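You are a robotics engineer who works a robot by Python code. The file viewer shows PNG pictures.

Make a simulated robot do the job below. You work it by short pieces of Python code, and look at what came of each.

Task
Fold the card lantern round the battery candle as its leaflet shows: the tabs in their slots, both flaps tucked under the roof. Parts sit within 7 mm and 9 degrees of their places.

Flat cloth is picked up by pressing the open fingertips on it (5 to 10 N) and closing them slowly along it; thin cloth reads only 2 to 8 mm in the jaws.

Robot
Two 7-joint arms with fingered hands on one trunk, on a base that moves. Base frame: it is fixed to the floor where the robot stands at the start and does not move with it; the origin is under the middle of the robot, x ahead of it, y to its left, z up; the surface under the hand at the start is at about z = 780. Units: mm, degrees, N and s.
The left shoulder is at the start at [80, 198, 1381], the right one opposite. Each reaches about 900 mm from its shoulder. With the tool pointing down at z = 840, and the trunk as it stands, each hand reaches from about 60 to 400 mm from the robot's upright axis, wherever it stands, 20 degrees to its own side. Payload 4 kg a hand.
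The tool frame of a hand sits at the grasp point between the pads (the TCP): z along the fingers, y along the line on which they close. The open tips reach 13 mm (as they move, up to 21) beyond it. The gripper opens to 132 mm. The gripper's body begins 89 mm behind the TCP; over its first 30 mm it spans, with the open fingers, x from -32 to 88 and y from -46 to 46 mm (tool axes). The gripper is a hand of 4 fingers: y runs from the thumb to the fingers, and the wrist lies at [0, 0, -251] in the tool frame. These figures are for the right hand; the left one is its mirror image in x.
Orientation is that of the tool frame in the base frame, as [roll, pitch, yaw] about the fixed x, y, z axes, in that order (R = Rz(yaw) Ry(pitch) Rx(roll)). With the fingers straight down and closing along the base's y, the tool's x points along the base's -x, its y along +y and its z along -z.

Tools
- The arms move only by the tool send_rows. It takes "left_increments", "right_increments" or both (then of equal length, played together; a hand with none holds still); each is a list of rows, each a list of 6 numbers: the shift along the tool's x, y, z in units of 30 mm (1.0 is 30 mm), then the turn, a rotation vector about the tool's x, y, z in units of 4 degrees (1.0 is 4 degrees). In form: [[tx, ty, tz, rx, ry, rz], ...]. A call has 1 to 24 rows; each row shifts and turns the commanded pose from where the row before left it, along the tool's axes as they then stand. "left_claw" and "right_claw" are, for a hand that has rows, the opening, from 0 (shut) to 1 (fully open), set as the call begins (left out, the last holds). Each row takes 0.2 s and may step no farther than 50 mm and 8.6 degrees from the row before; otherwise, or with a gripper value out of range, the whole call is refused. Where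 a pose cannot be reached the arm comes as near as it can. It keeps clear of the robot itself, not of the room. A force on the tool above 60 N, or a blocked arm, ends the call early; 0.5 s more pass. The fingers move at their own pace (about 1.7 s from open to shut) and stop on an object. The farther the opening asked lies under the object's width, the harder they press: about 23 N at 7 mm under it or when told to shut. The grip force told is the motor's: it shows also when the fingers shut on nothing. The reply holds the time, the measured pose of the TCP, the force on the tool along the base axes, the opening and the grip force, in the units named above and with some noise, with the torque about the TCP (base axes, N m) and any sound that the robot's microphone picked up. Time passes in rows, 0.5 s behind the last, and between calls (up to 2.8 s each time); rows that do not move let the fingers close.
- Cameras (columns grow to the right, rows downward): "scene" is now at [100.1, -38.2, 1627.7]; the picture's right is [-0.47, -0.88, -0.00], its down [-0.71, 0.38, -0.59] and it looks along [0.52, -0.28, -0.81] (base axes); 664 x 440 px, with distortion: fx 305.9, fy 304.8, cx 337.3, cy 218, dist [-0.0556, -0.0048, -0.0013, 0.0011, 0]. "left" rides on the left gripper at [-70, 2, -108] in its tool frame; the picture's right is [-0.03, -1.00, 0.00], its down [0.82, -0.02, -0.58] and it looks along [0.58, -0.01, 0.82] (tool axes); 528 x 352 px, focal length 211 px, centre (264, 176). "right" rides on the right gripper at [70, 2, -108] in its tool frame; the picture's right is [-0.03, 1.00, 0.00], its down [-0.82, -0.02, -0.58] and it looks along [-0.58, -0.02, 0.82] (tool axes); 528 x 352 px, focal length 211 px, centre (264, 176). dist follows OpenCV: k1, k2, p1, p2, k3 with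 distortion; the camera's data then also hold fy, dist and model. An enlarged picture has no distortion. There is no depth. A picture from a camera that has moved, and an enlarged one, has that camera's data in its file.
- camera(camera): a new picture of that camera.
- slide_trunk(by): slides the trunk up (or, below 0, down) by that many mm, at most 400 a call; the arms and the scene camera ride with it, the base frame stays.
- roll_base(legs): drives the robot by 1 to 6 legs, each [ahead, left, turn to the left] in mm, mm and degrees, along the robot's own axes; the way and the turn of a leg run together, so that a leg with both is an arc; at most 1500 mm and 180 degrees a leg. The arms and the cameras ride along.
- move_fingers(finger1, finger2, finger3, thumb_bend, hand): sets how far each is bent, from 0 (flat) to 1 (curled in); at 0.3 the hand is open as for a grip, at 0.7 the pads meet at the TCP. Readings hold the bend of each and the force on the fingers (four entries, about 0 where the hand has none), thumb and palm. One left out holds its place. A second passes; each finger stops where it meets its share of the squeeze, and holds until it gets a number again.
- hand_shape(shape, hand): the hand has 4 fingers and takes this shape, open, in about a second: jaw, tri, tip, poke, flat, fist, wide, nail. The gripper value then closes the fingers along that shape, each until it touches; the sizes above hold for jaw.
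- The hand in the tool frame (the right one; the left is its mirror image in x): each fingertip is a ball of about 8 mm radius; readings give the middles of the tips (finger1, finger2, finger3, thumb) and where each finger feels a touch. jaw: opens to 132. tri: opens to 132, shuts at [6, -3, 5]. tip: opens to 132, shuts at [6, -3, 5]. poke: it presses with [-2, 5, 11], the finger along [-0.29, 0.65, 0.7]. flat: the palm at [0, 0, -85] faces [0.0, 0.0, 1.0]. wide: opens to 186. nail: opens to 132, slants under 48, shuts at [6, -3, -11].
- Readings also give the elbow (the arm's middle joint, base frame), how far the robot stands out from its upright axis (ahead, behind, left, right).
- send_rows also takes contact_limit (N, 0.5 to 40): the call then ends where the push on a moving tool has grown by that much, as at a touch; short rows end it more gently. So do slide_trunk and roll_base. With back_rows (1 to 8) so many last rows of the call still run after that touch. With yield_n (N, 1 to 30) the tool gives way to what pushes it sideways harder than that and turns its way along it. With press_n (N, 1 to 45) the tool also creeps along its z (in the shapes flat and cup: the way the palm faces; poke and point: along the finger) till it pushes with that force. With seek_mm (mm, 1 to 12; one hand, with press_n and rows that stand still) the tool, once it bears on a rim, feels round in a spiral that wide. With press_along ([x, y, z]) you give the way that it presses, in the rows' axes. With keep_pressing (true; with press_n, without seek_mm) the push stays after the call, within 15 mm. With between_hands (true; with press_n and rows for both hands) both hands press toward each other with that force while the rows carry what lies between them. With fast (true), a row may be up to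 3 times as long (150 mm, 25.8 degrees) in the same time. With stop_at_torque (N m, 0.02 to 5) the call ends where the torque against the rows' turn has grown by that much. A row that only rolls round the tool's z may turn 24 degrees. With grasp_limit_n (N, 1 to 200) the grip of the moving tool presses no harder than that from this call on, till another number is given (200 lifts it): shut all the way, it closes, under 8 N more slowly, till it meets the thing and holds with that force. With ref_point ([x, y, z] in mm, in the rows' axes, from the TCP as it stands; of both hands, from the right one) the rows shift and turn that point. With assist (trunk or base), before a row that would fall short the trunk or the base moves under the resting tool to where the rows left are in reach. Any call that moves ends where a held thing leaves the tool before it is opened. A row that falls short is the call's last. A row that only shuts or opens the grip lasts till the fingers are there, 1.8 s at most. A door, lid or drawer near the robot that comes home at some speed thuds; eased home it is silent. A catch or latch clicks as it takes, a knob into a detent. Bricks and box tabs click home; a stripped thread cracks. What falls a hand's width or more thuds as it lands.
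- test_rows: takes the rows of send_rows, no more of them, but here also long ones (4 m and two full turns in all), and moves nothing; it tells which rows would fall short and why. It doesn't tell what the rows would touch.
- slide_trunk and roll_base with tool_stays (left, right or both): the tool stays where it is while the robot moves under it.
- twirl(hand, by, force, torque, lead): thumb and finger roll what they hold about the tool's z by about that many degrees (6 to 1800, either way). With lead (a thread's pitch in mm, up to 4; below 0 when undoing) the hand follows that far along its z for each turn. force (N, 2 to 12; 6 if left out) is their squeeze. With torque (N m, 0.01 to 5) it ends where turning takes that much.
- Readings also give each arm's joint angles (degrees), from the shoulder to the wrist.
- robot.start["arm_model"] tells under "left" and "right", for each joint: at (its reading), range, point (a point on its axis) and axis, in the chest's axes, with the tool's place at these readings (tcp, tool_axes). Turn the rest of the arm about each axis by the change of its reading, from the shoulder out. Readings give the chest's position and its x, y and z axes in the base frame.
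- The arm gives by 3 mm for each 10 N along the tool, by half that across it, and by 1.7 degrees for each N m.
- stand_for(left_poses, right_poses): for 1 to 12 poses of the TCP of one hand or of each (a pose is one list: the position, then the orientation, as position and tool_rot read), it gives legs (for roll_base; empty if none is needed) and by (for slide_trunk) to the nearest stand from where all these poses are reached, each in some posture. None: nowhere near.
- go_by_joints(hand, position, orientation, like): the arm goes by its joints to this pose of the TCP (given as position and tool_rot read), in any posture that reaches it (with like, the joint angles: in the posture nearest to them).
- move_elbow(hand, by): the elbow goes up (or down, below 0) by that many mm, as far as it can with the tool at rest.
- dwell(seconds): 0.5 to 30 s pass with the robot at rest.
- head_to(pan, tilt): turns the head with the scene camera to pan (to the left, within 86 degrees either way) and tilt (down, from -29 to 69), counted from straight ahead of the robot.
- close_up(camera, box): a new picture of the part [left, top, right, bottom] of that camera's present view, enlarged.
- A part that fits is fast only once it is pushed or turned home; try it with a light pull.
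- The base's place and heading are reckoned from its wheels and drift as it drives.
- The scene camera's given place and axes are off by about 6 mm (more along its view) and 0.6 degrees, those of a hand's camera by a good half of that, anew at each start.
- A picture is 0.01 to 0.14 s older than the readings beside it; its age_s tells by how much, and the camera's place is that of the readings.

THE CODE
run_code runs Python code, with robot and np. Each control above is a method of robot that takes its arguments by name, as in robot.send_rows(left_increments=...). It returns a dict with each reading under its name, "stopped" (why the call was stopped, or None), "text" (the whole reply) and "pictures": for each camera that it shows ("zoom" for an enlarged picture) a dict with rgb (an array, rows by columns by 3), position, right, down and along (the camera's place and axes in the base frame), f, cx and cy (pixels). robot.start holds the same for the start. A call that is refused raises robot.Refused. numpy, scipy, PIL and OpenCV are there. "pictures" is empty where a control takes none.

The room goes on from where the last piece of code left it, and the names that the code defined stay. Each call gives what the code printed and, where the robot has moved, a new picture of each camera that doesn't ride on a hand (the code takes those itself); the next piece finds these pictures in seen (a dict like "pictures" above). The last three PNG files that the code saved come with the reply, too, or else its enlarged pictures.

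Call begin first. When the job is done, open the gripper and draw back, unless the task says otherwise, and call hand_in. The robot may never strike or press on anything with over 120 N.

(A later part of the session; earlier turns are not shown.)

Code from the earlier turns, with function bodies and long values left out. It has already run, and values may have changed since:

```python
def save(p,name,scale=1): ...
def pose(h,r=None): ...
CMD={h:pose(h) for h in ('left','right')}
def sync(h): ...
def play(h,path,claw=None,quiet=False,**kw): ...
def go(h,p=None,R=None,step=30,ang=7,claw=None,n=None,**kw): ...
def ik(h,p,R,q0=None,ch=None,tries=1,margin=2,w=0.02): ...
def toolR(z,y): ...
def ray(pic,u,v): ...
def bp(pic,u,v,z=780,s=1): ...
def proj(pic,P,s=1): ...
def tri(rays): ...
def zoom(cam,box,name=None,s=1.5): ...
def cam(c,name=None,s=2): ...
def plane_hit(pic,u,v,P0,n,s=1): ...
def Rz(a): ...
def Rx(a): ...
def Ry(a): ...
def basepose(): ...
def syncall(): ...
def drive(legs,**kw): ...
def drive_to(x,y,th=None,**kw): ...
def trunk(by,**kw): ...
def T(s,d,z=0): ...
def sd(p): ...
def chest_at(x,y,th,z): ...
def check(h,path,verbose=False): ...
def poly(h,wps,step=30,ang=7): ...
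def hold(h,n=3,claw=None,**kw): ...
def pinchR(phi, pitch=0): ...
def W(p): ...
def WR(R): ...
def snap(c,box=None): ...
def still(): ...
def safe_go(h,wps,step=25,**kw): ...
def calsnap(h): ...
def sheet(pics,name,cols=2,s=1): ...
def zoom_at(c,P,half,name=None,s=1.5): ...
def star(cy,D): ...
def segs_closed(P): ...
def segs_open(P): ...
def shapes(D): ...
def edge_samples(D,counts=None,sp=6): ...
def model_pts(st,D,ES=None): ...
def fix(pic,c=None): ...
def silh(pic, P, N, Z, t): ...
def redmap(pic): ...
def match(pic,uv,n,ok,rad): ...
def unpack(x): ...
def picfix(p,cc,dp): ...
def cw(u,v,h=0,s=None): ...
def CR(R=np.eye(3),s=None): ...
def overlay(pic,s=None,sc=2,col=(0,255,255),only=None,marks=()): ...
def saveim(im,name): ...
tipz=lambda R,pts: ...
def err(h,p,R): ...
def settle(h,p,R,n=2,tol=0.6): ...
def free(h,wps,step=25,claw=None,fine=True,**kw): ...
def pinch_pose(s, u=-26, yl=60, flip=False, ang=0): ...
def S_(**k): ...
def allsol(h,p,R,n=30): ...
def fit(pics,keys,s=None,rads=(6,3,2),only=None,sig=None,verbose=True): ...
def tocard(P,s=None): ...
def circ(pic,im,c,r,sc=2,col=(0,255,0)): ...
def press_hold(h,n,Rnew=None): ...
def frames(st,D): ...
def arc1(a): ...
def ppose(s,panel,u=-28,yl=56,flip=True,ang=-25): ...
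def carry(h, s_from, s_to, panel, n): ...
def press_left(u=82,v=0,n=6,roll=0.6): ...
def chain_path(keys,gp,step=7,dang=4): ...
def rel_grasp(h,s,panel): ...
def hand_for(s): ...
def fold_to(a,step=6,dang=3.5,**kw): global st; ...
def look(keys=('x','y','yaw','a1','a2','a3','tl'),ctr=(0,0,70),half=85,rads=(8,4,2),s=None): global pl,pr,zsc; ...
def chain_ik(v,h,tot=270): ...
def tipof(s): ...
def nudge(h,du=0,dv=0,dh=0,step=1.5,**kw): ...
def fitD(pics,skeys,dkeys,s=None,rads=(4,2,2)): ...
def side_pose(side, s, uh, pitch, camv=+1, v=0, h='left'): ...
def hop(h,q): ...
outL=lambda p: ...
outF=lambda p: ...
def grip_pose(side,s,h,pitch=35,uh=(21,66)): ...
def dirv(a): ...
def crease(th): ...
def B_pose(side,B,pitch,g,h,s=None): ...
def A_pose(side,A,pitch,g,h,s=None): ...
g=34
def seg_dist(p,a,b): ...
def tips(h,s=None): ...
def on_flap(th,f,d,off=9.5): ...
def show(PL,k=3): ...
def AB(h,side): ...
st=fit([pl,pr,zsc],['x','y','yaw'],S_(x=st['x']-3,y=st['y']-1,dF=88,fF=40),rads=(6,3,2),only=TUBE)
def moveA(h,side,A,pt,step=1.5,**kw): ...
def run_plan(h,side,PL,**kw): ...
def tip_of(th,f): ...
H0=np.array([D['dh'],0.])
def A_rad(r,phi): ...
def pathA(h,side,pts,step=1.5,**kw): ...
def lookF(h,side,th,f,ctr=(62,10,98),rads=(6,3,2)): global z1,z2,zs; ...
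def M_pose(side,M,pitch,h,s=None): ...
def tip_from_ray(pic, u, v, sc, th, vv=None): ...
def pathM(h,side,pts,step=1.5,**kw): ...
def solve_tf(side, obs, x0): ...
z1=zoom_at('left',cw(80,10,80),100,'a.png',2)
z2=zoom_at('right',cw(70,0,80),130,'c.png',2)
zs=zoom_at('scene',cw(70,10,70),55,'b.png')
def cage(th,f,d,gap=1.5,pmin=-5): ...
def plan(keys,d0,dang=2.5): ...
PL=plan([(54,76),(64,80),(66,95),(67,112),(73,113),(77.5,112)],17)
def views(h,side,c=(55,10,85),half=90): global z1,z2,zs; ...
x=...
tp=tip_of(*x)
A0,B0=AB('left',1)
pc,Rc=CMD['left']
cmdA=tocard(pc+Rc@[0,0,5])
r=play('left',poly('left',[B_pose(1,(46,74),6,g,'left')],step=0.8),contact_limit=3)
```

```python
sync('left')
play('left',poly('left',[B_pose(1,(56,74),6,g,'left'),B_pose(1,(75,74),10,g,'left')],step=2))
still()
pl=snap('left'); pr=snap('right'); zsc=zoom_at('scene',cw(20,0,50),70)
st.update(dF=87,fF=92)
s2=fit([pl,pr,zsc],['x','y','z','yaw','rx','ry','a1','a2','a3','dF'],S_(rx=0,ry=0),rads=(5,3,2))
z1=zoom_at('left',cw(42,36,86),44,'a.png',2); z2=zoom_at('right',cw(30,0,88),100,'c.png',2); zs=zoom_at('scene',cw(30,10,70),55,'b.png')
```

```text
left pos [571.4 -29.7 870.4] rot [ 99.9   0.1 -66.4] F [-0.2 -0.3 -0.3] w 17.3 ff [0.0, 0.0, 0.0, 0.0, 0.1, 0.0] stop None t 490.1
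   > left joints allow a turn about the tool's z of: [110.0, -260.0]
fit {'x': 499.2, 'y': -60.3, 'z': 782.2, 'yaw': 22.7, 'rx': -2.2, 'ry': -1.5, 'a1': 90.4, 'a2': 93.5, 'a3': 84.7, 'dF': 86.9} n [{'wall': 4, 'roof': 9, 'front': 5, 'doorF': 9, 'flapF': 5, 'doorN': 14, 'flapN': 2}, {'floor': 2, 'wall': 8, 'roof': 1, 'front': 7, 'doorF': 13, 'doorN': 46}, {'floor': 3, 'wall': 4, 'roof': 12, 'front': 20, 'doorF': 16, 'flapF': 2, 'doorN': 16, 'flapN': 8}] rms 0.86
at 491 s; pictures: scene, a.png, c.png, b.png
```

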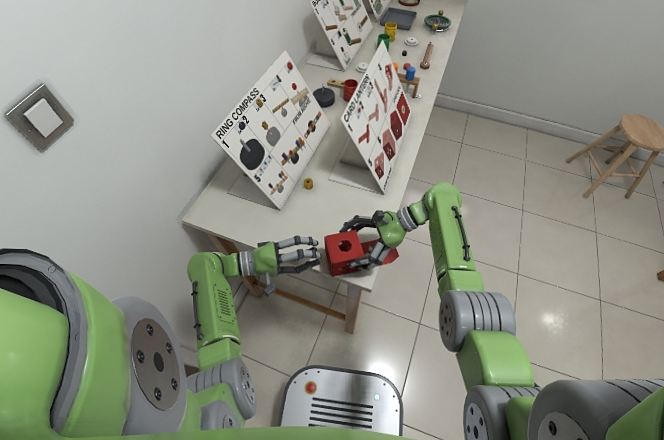

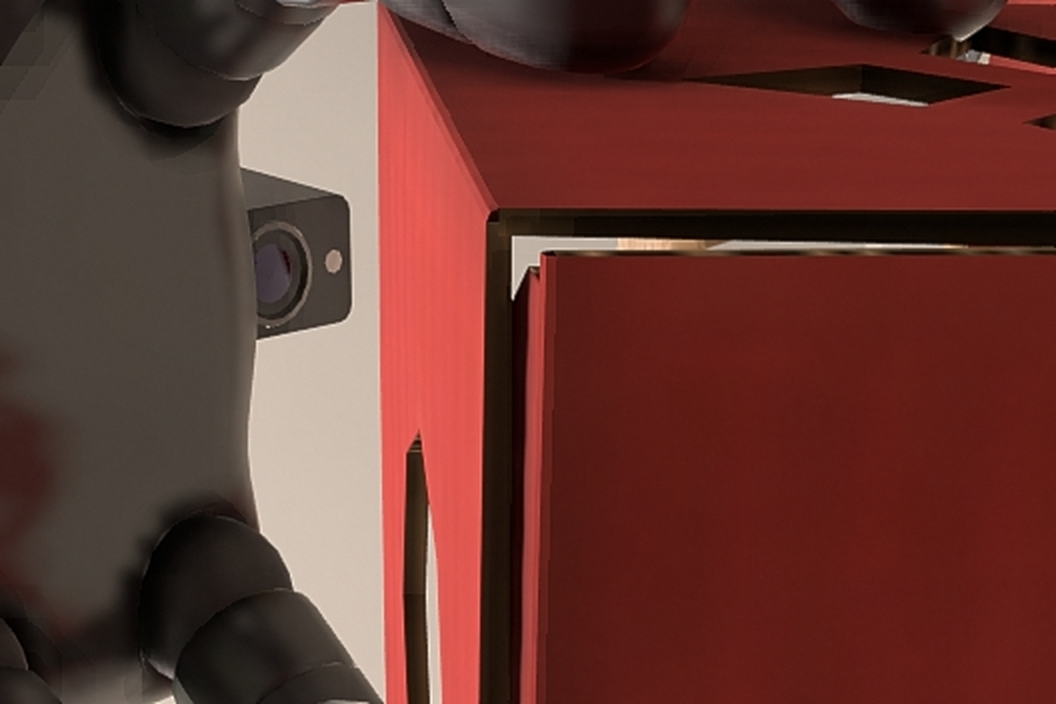

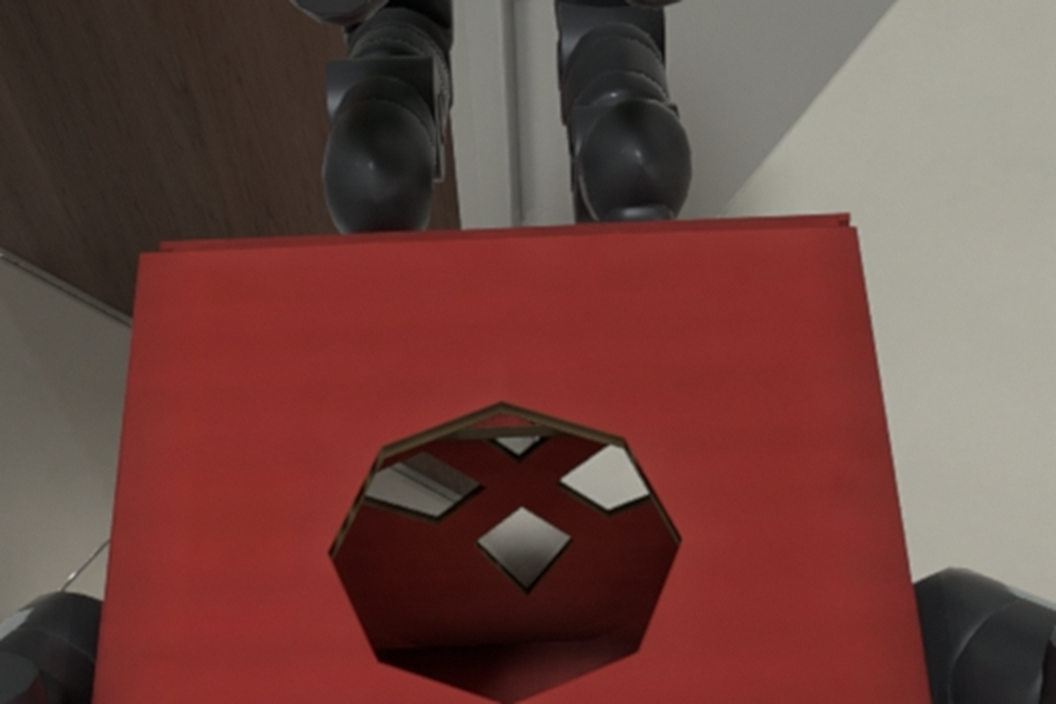

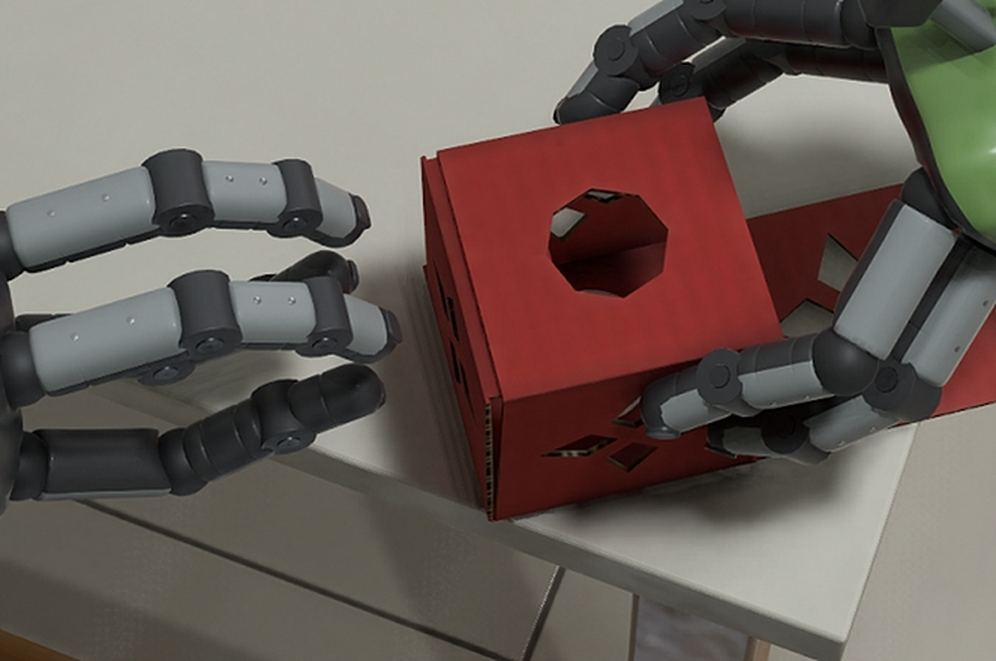

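```python
r=hold('right',4,claw=0.7); still()
pl=snap('left'); pr=snap('right'); zsc=zoom_at('scene',cw(20,0,50),70)
s2=fit([pl,pr,zsc],['x','y','z','yaw','rx','ry','a1','a2','a3','dF'],S_(rx=0,ry=0),rads=(5,3,2))
z1=zoom_at('left',cw(42,36,86),44,'a.png',2); z2=zoom_at('right',cw(30,0,88),100,'c.png',2); zs=zoom_at('scene',cw(30,10,70),55,'b.png')
```

```text
right pos [477.4 -69.8 850.5] rot [179.9 -55.6  22.4] F [ 0.3 -0.3 -0.6] w 89.7 ff [0.1, 0.0, 0.1, 0.0, 0.1, 0.1] stop None t 492.6
   > right joints allow a turn about the tool's z of: [160.0, -210.0]
fit {'x': 497.6, 'y': -61.0, 'z': 780.2, 'yaw': 22.6, 'rx': -2.2, 'ry': 0.3, 'a1': 90.7, 'a2': 92.1, 'a3': 87.5, 'dF': 86.5} n [{'wall': 8, 'roof': 14, 'front': 6, 'doorF': 10, 'flapF': 6, 'doorN': 16, 'flapN': 5}, {'floor': 3, 'wall': 9, 'roof': 3, 'front': 8, 'doorF': 15, 'flapF': 1, 'doorN': 40}, {'floor': 3, 'wall': 5, 'roof': 10, 'front': 22, 'doorF': 16, 'flapF': 1, 'doorN': 18, 'flapN': 8}] rms 0.84
at 493 s; pictures: scene, a.png, c.png, b.png
```

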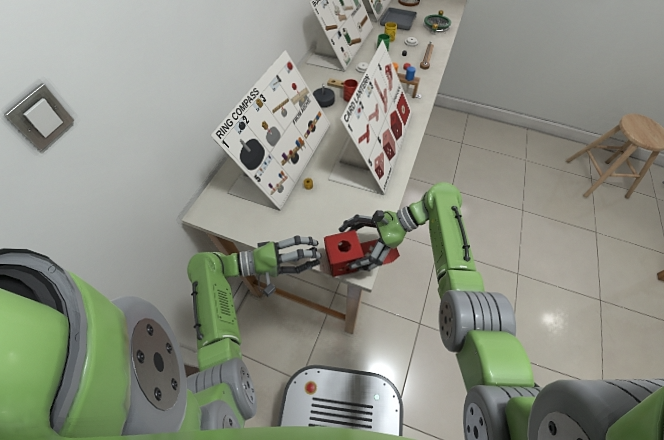

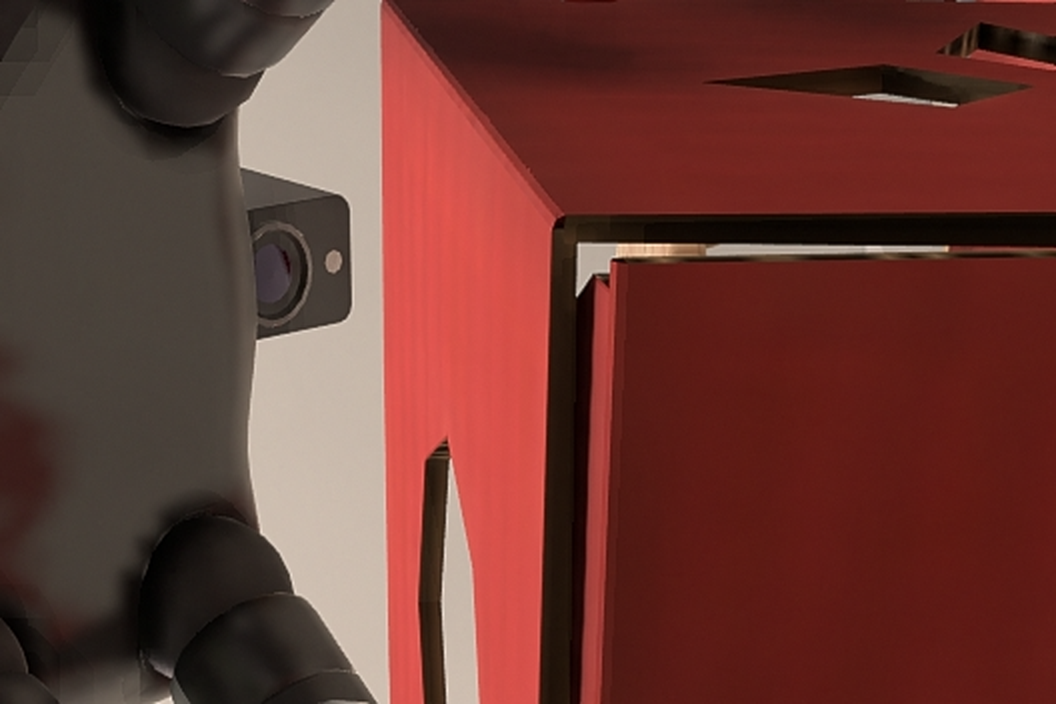

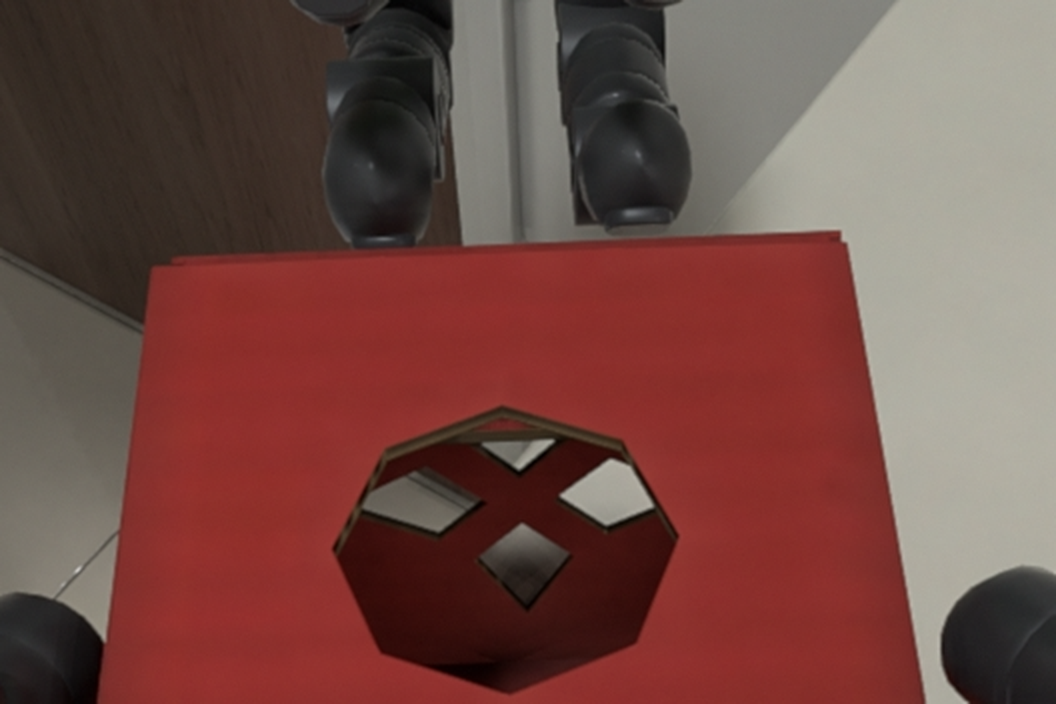

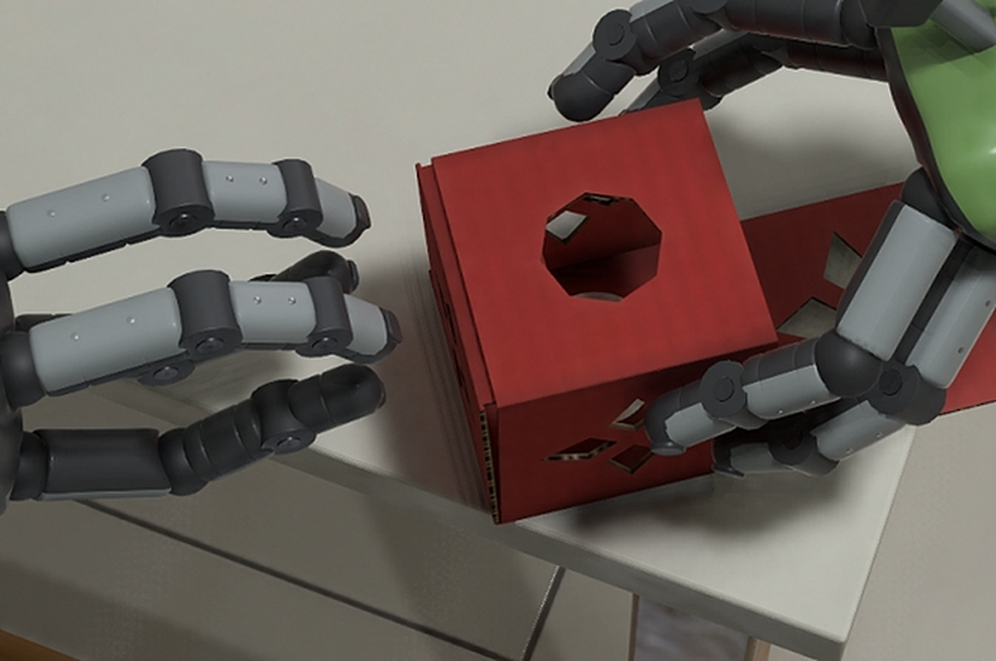

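```python
for k in ('x','y','yaw'): st[k]=s2[k]
st['dF']=86.5
pl=snap('left'); pr=snap('right'); psc=snap('scene')
save(pl,'a.png',2); save(pr,'b.png',2); save(psc,'c.png',1.6)
print(tips('right')); print(tips('left'))
```

```text
[[ -8.12 -53.12  82.38]
 [-28.15 -54.65  53.31]
 [-28.73  53.55  52.63]
 [ -6.35  53.67  81.42]]
[[ 71.51  17.8  105.25]
 [ 71.92 -17.6  106.37]
 [ 78.26 -18.03  71.84]
 [ 76.01  18.53  72.43]]
at 493 s; pictures: a.png, b.png, c.png
```

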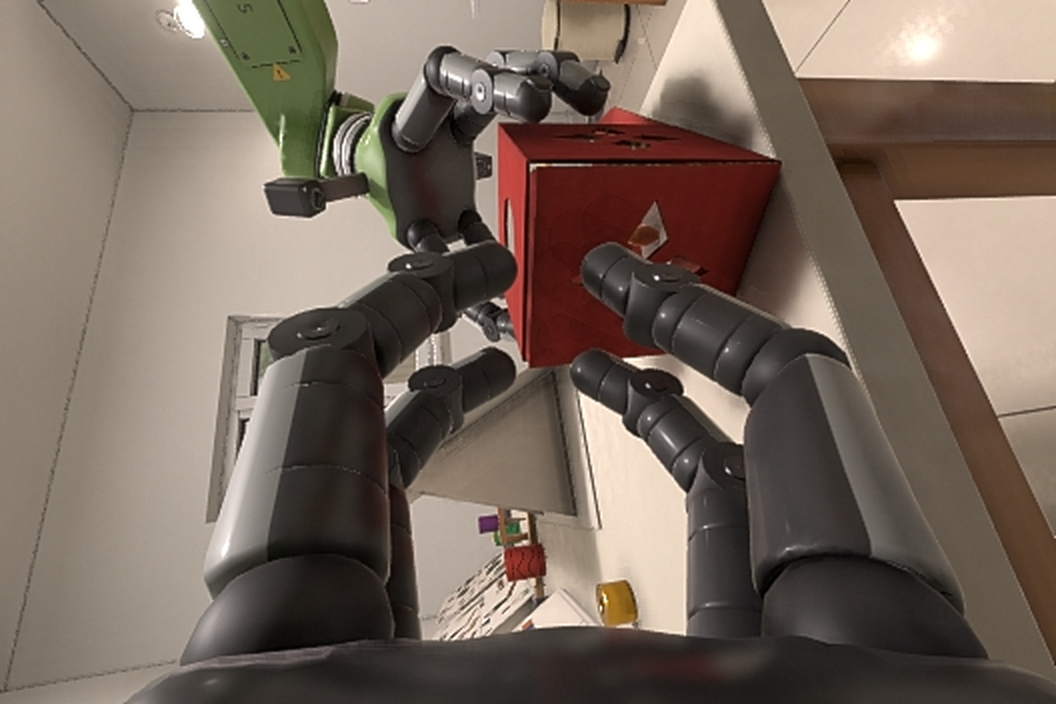

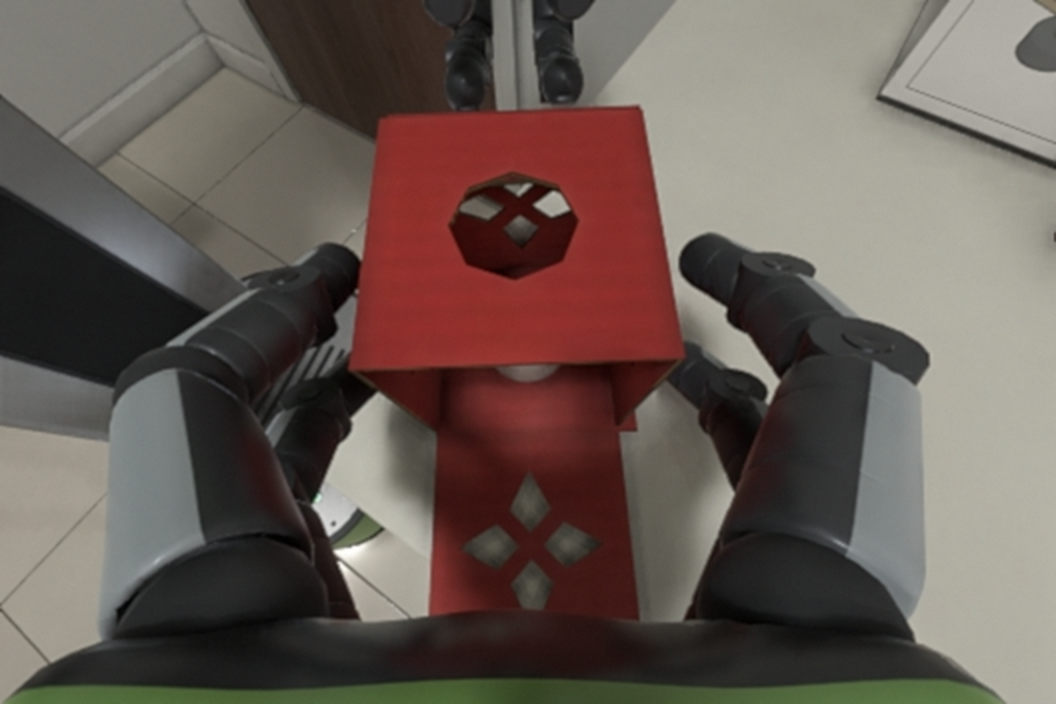

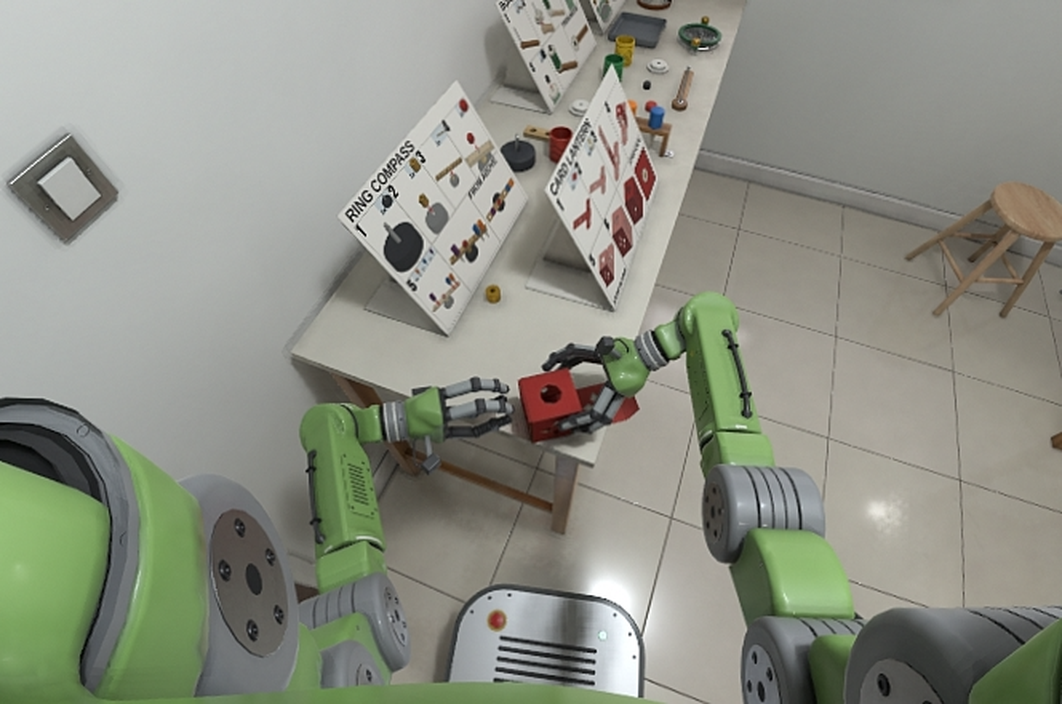

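```python
s2=look(keys=('x','y','yaw','a1','a2','a3','dF'),rads=(6,3,2))
zr=zoom_at('right',cw(-25,0,18),60)
im=overlay(zr,s2,2,only=['floor']); 
for z in (780.8+1,798.6): circ(zr,im,cw(0,0,z-780,s=s2),19)
saveim(im,'a.png')
print(outF(cw(-158,18,0,s2)),outF(cw(-158,-18,0,s2)),outF(cw(-148,18,0,s2)),outF(cw(-148,-18,0,s2)),outF(cw(-130,40,0,s2)),outF(cw(-130,-40,0,s2)))
```

```text
fit {'x': 497.7, 'y': -60.2, 'yaw': 23.1, 'a1': 89.1, 'a2': 93.1, 'a3': 85.9, 'dF': 87.4} n [{'wall': 8, 'roof': 13, 'front': 5, 'doorF': 10, 'flapF': 5, 'doorN': 14, 'flapN': 5}, {'floor': 3, 'wall': 11, 'roof': 3, 'front': 8, 'doorF': 15, 'flapF': 2, 'doorN': 40}, {'floor': 3, 'wall': 4, 'roof': 10, 'front': 21, 'doorF': 16, 'flapF': 2, 'doorN': 17, 'flapN': 8}] rms 0.91
39.839360227241976 19.40150259157588 31.607131072462074 11.169273436795923 29.27892048232077 -16.138540930270594
at 493 s; pictures: b.png, c.png, a.png
```

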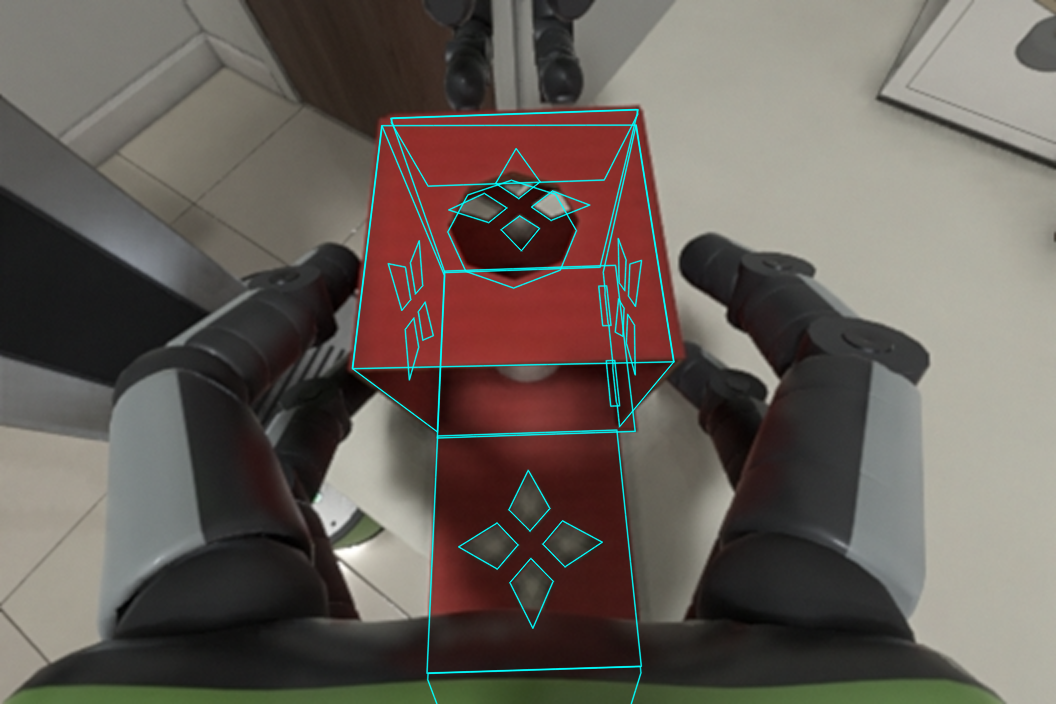

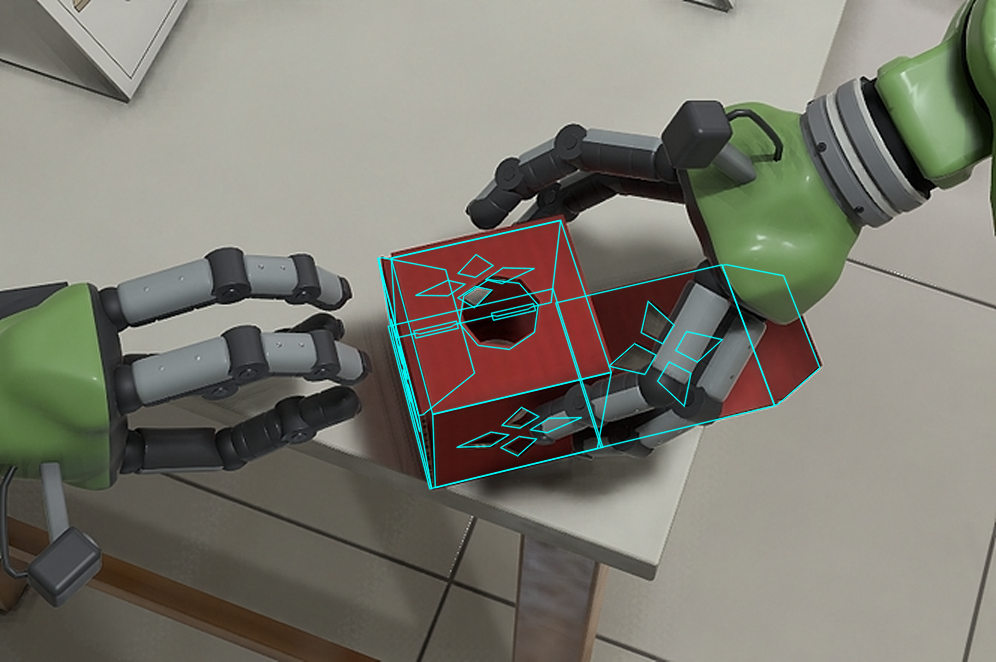

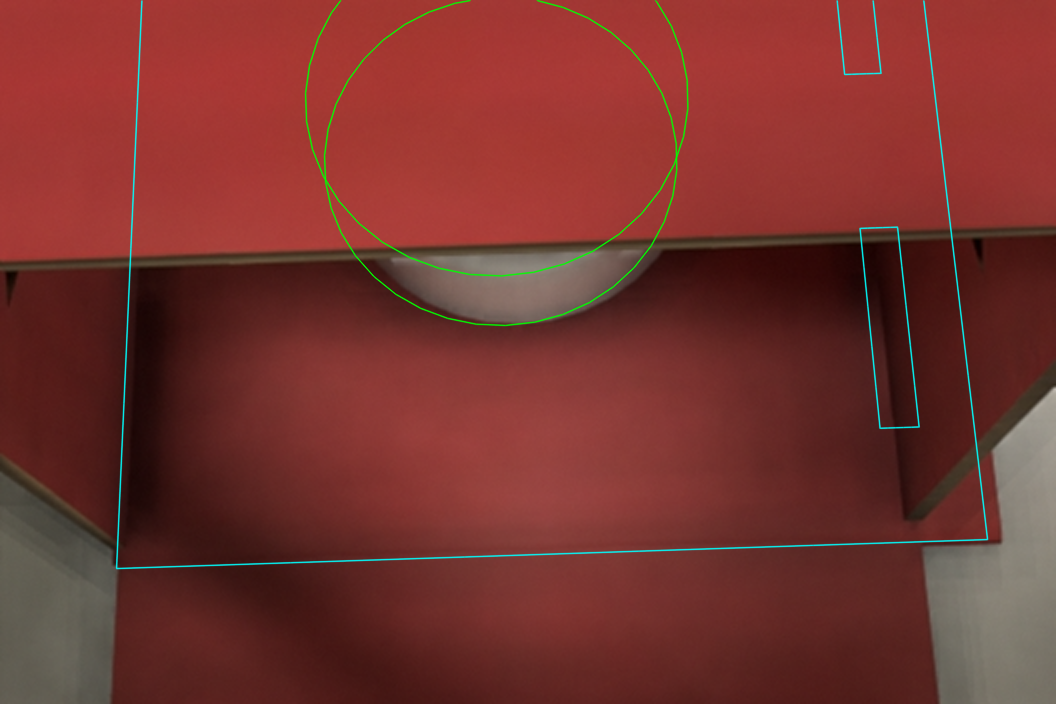

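```python
for k in ('x','y','yaw'): st[k]=s2[k]
st['dF']=87.4
sync('right'); p,R=grip_pose(-1,st,'right'); print(p,pose('right')[0], err('right',p,R))
r=go('right',p+CR()@np.array([0,0.7,0]),R,step=2,ang=2,contact_limit=4)
r=hold('right',6,claw=0.45,grasp_limit_n=7)
r=hold('right',4)
print(r['right_finger forces'],r['right_gripper_width'],r['right_mean force'],r.get('right_touch')); print(tips('right'))
s2=look(keys=('x','y','yaw','a1','a2','a3','dF'),rads=(6,3,2))
```

```text
[474.62 -70.05 848.87] [477.4 -69.8 850.6] (array([-2.78, -0.25, -1.73]), array([-0.18,  0.58,  0.75]))
right pos [474.1 -69.9 847.5] rot [-179.8  -55.    22.5] F [-1.  -0.5  0.1] w 89.7 ff [0.0, 0.0, 0.0, 0.0, 0.1, 0.1] stop None t 493.8
   > right joints allow a turn about the tool's z of: [160.0, -210.0]
right pos [474.1 -69.8 847.6] rot [-179.8  -55.    22.5] F [-0.1  0.5  0.4] w 78.8 ff [4.4, 4.8, 5.6, 0.1, 3.7, 0.0] stop None t 495.8
   > right joints allow a turn about the tool's z of: [160.0, -210.0]
right pos [474.1 -69.8 847.6] rot [-179.8  -55.    22.5] F [-0.7  0.   0. ] w 78.8 ff [4.4, 4.9, 5.6, 0.0, 3.8, 0.0] stop None t 496.7
   > right joints allow a turn about the tool's z of: [160.0, -210.0]
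[4.4, 4.9, 5.6, 0.0, 3.8, 0.0] 78.8 [-0.15, -0.33, -0.07] [[17.4, 40.3, 6.2], [-17.2, 41.3, 5.6], [-18.1, -41.0, 5.2], [17.8, -41.7, 5.1]]
[[-10.43 -44.79  79.34]
 [-32.02 -45.68  49.89]
 [-31.54  48.02  49.84]
 [ -9.71  47.7   79.1 ]]
fit {'x': 497.8, 'y': -60.9, 'yaw': 22.7, 'a1': 88.8, 'a2': 93.5, 'a3': 85.6, 'dF': 87.3} n [{'wall': 3, 'roof': 13, 'front': 4, 'doorF': 7, 'flapF': 6, 'doorN': 14}, {'floor': 3, 'wall': 8, 'roof': 3, 'front': 5, 'doorF': 15, 'doorN': 46}, {'floor': 3, 'wall': 4, 'roof': 9, 'front': 20, 'doorF': 16, 'flapF': 2, 'doorN': 18, 'flapN': 8}] rms 0.9
at 497 s; pictures: scene, a.png, b.png, c.png
```

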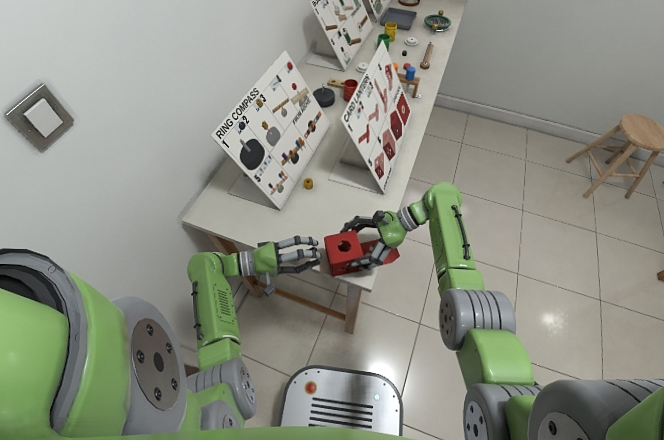

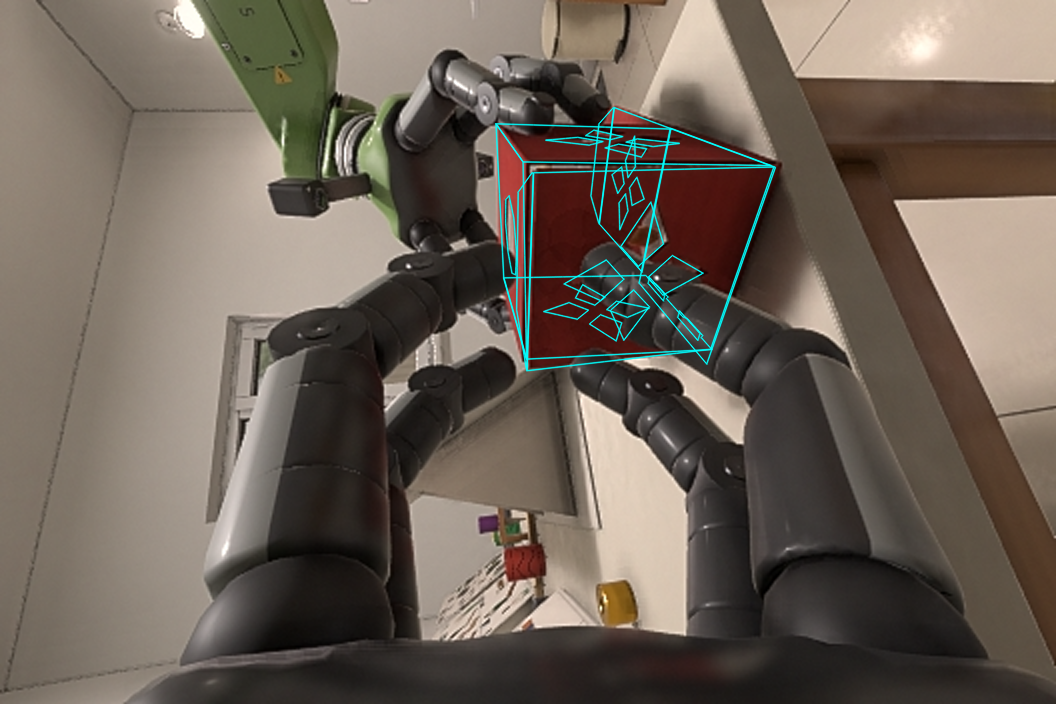

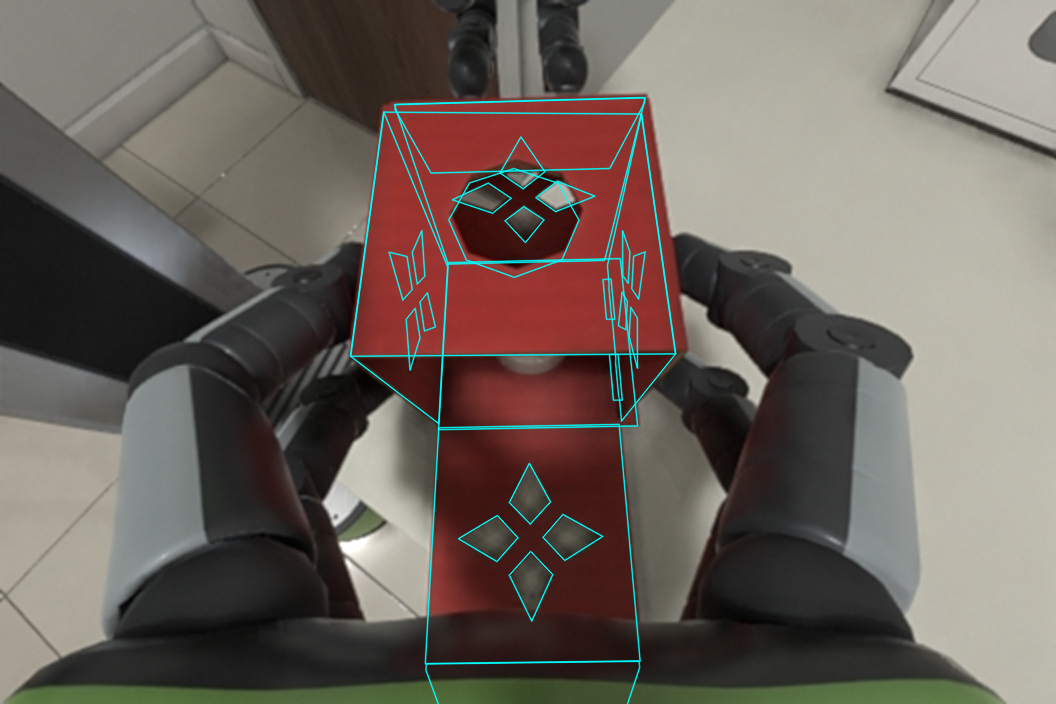

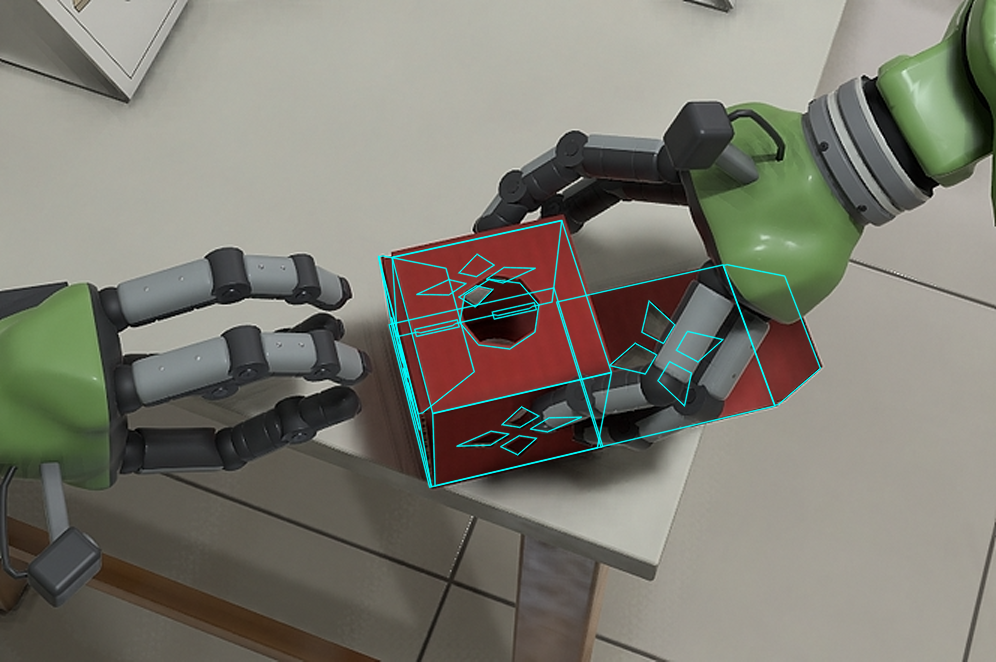

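```python
h='left'; side=1
sync('left'); r=go('left',*B_pose(1,(57,70),8,g,'left'),step=4,ang=3,contact_limit=2.5); print(AB('left',1))
sync('left')
for i in range(16):
    p,R=CMD['left']
    r=play('left',[(p+CR()@np.array([-0.8,0,0]),R)]*3,quiet=True)
    F=CR().T@np.array(r['left_mean force'] if 'left_mean force' in r else r['left_force'])
    snd=[l for l in r['text'].split('\n') if 'sound' in l.lower() or 'click' in l.lower() or 'heard' in l.lower()]
    print(i,AB('left',1)[1].round(1),'F',F.round(1),'rightTCP',tocard(pose('right')[0]).round(1),r['left_finger forces'][:5],snd)
    if F[0]>6 or snd: break
views('left',1,c=(42,20,85),half=70)
```

```text
left pos [553.  -37.1 867.2] rot [ 98.2   0.2 -67. ] F [-0.2 -0.6  0.6] w 17.3 ff [0.0, 0.0, 0.1, 0.0, 0.1, 0.0] stop None t 498.3
   > left joints allow a turn about the tool's z of: [100.0, -260.0]
(array([ 52.1 , 102.94]), array([56.52, 69.13]))
0 [55.4 68.9] F [ 0.3 -0.1 -0.5] rightTCP [-25.5   0.4  67.5] [0.0, 0.1, 0.1, 0.0, 0.1] []
1 [54.  69.5] F [-0.3 -0.4  0.2] rightTCP [-25.5   0.4  67.6] [0.1, 0.0, 0.0, 0.1, 0.0] []
2 [53.3 70.1] F [-0.4  0.1 -0.5] rightTCP [-25.5   0.4  67.5] [0.1, 0.0, 0.0, 0.0, 0.0] []
3 [52. 70.] F [0.2 0.2 0.3] rightTCP [-25.6   0.5  67.6] [0.1, 0.1, 0.3, 0.0, 0.1] []
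4 [49.8 70. ] F [ 1.  -0.1  0. ] rightTCP [-25.8   0.5  67.6] [0.1, 0.0, 0.6, 0.1, 0.6] []
5 [50.7 71.6] F [ 2.8  0.3 -0. ] rightTCP [-26.8   1.   67.4] [0.0, 0.0, 2.3, 0.1, 0.1] []
6 [52.3 72. ] F [ 3.2  0.9 -0.3] rightTCP [-27.    1.3  67.5] [0.0, 0.0, 0.2, 0.1, 2.7] []
7 [51.7 70.4] F [ 4.3  0.4 -0.4] rightTCP [-27.3   1.2  67.9] [0.0, 0.1, 3.1, 0.0, 1.5] []
8 [51.9 69.9] F [ 3.9  0.1 -0.2] rightTCP [-27.1   1.4  67.8] [0.1, 0.0, 2.6, 0.1, 1.6] []
9 [51.2 68.4] F [3.5 0.9 0.5] rightTCP [-27.2   1.3  67.7] [0.1, 0.1, 3.4, 0.1, 0.5] []
10 [49.2 70.5] F [ 4.5  1.1 -0.3] rightTCP [-27.2   1.3  67.7] [0.1, 0.1, 3.1, 0.0, 1.0] []
11 [49.2 70.3] F [4.6 0.8 0.4] rightTCP [-27.4   1.4  67.7] [0.0, 0.0, 3.8, 0.1, 1.1] []
12 [47.8 71.2] F [4.6 0.5 0.3] rightTCP [-26.9  -0.6  67.5] [0.1, 0.1, 5.1, 0.0, 0.3] []
13 [47.6 70.3] F [7.2 0.4 0.6] rightTCP [-27.2  -0.6  67.6] [0.1, 0.0, 5.7, 0.0, 1.2] []
at 509 s; pictures: scene, a.png, c.png, b.png
```

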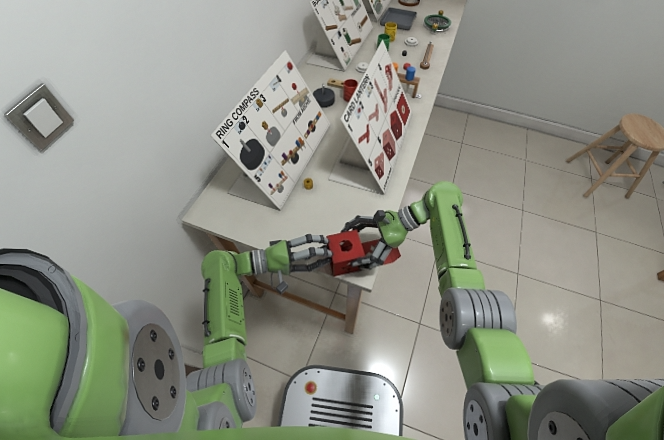

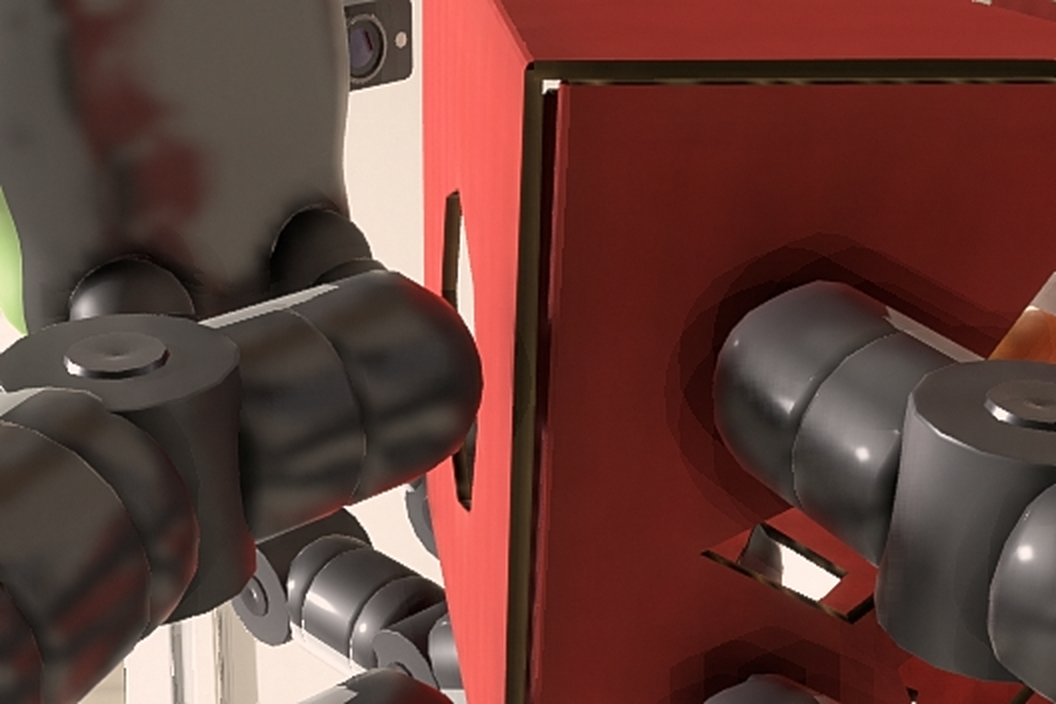

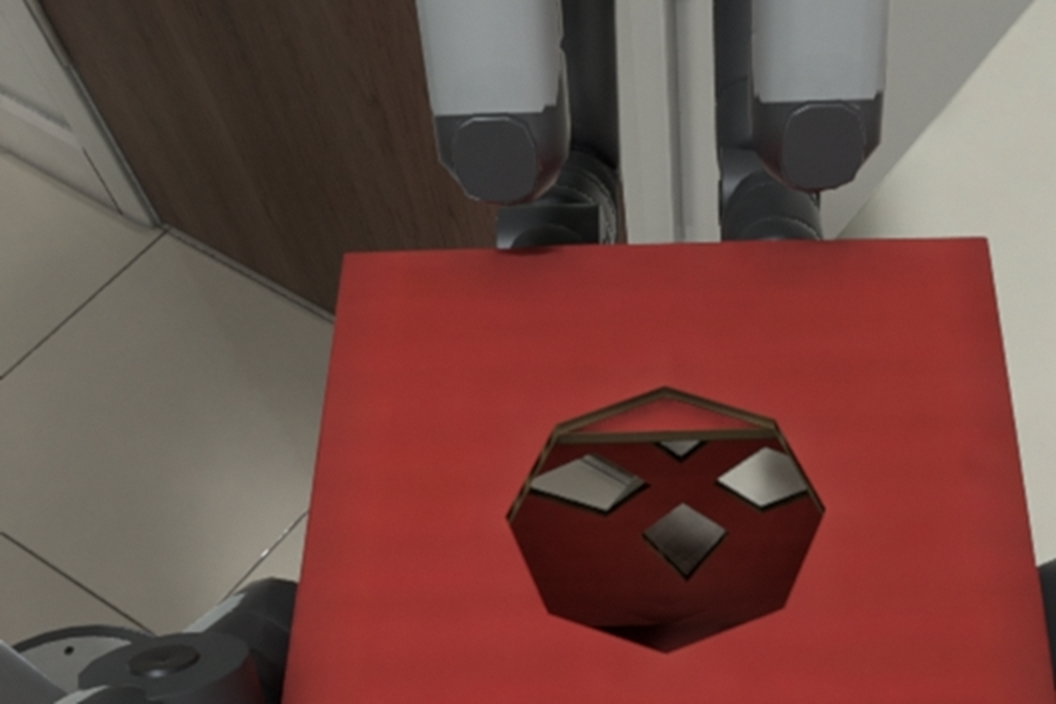

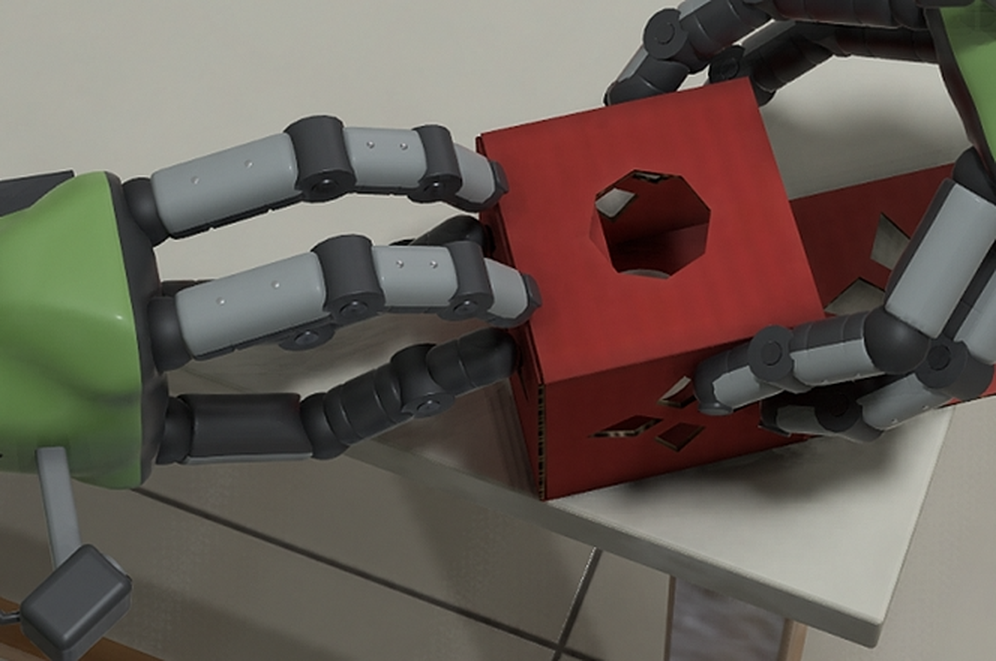

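```python
print([l for l in r['text'].split('\n') if l.split(':')[0] not in r])
print(list(r.keys()))
r=nudge('left',du=16,step=1.5)
r=hold('left',5)
views('left',1,c=(42,20,85),half=70)
print(AB('left',1))
```

```text
[]
['stopped', 'text', 'clock', 'left_position', 'left_tool_rot', 'left_force', 'left_mean force', 'left_torque', 'left_gripper_width', 'left_finger_force', 'left_shape', 'left_bend', 'left_finger forces', 'left_fingertips', 'left_touch', 'left_joint angles', 'left_elbow', 'right_position', 'right_tool_rot', 'right_force', 'right_mean force', 'right_torque', 'right_gripper_width', 'right_finger_force', 'right_shape', 'right_bend', 'right_finger forces', 'right_fingertips', 'right_touch', 'right_joint angles', 'right_elbow', "left joints allow a turn about the tool's z of", 'trunk travel left (down, up)', 'robot x, y, heading', 'stands out', 'chest position', 'chest axes', 'head pan, tilt', 'pictures']
left pos [556.7 -34.2 868. ] rot [ 98.1   0.3 -67. ] F [-0.4  0.6 -0.5] w 18.2 ff [0.1, 0.1, 0.1, 0.0, 0.1, 0.0] stop None t 511.3
   > left joints allow a turn about the tool's z of: [110.0, -260.0]
left pos [556.6 -34.3 868.1] rot [ 98.1   0.3 -67. ] F [-0.3  0.4  0.4] w 18.2 ff [0.1, 0.0, 0.0, 0.1, 0.0, 0.0] stop None t 512.4
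   > left joints allow a turn about the tool's z of: [110.0, -260.0]
(array([ 56.54, 103.86]), array([61.97, 70.7 ]))
at 512 s; pictures: scene, a.png, c.png, b.png
```

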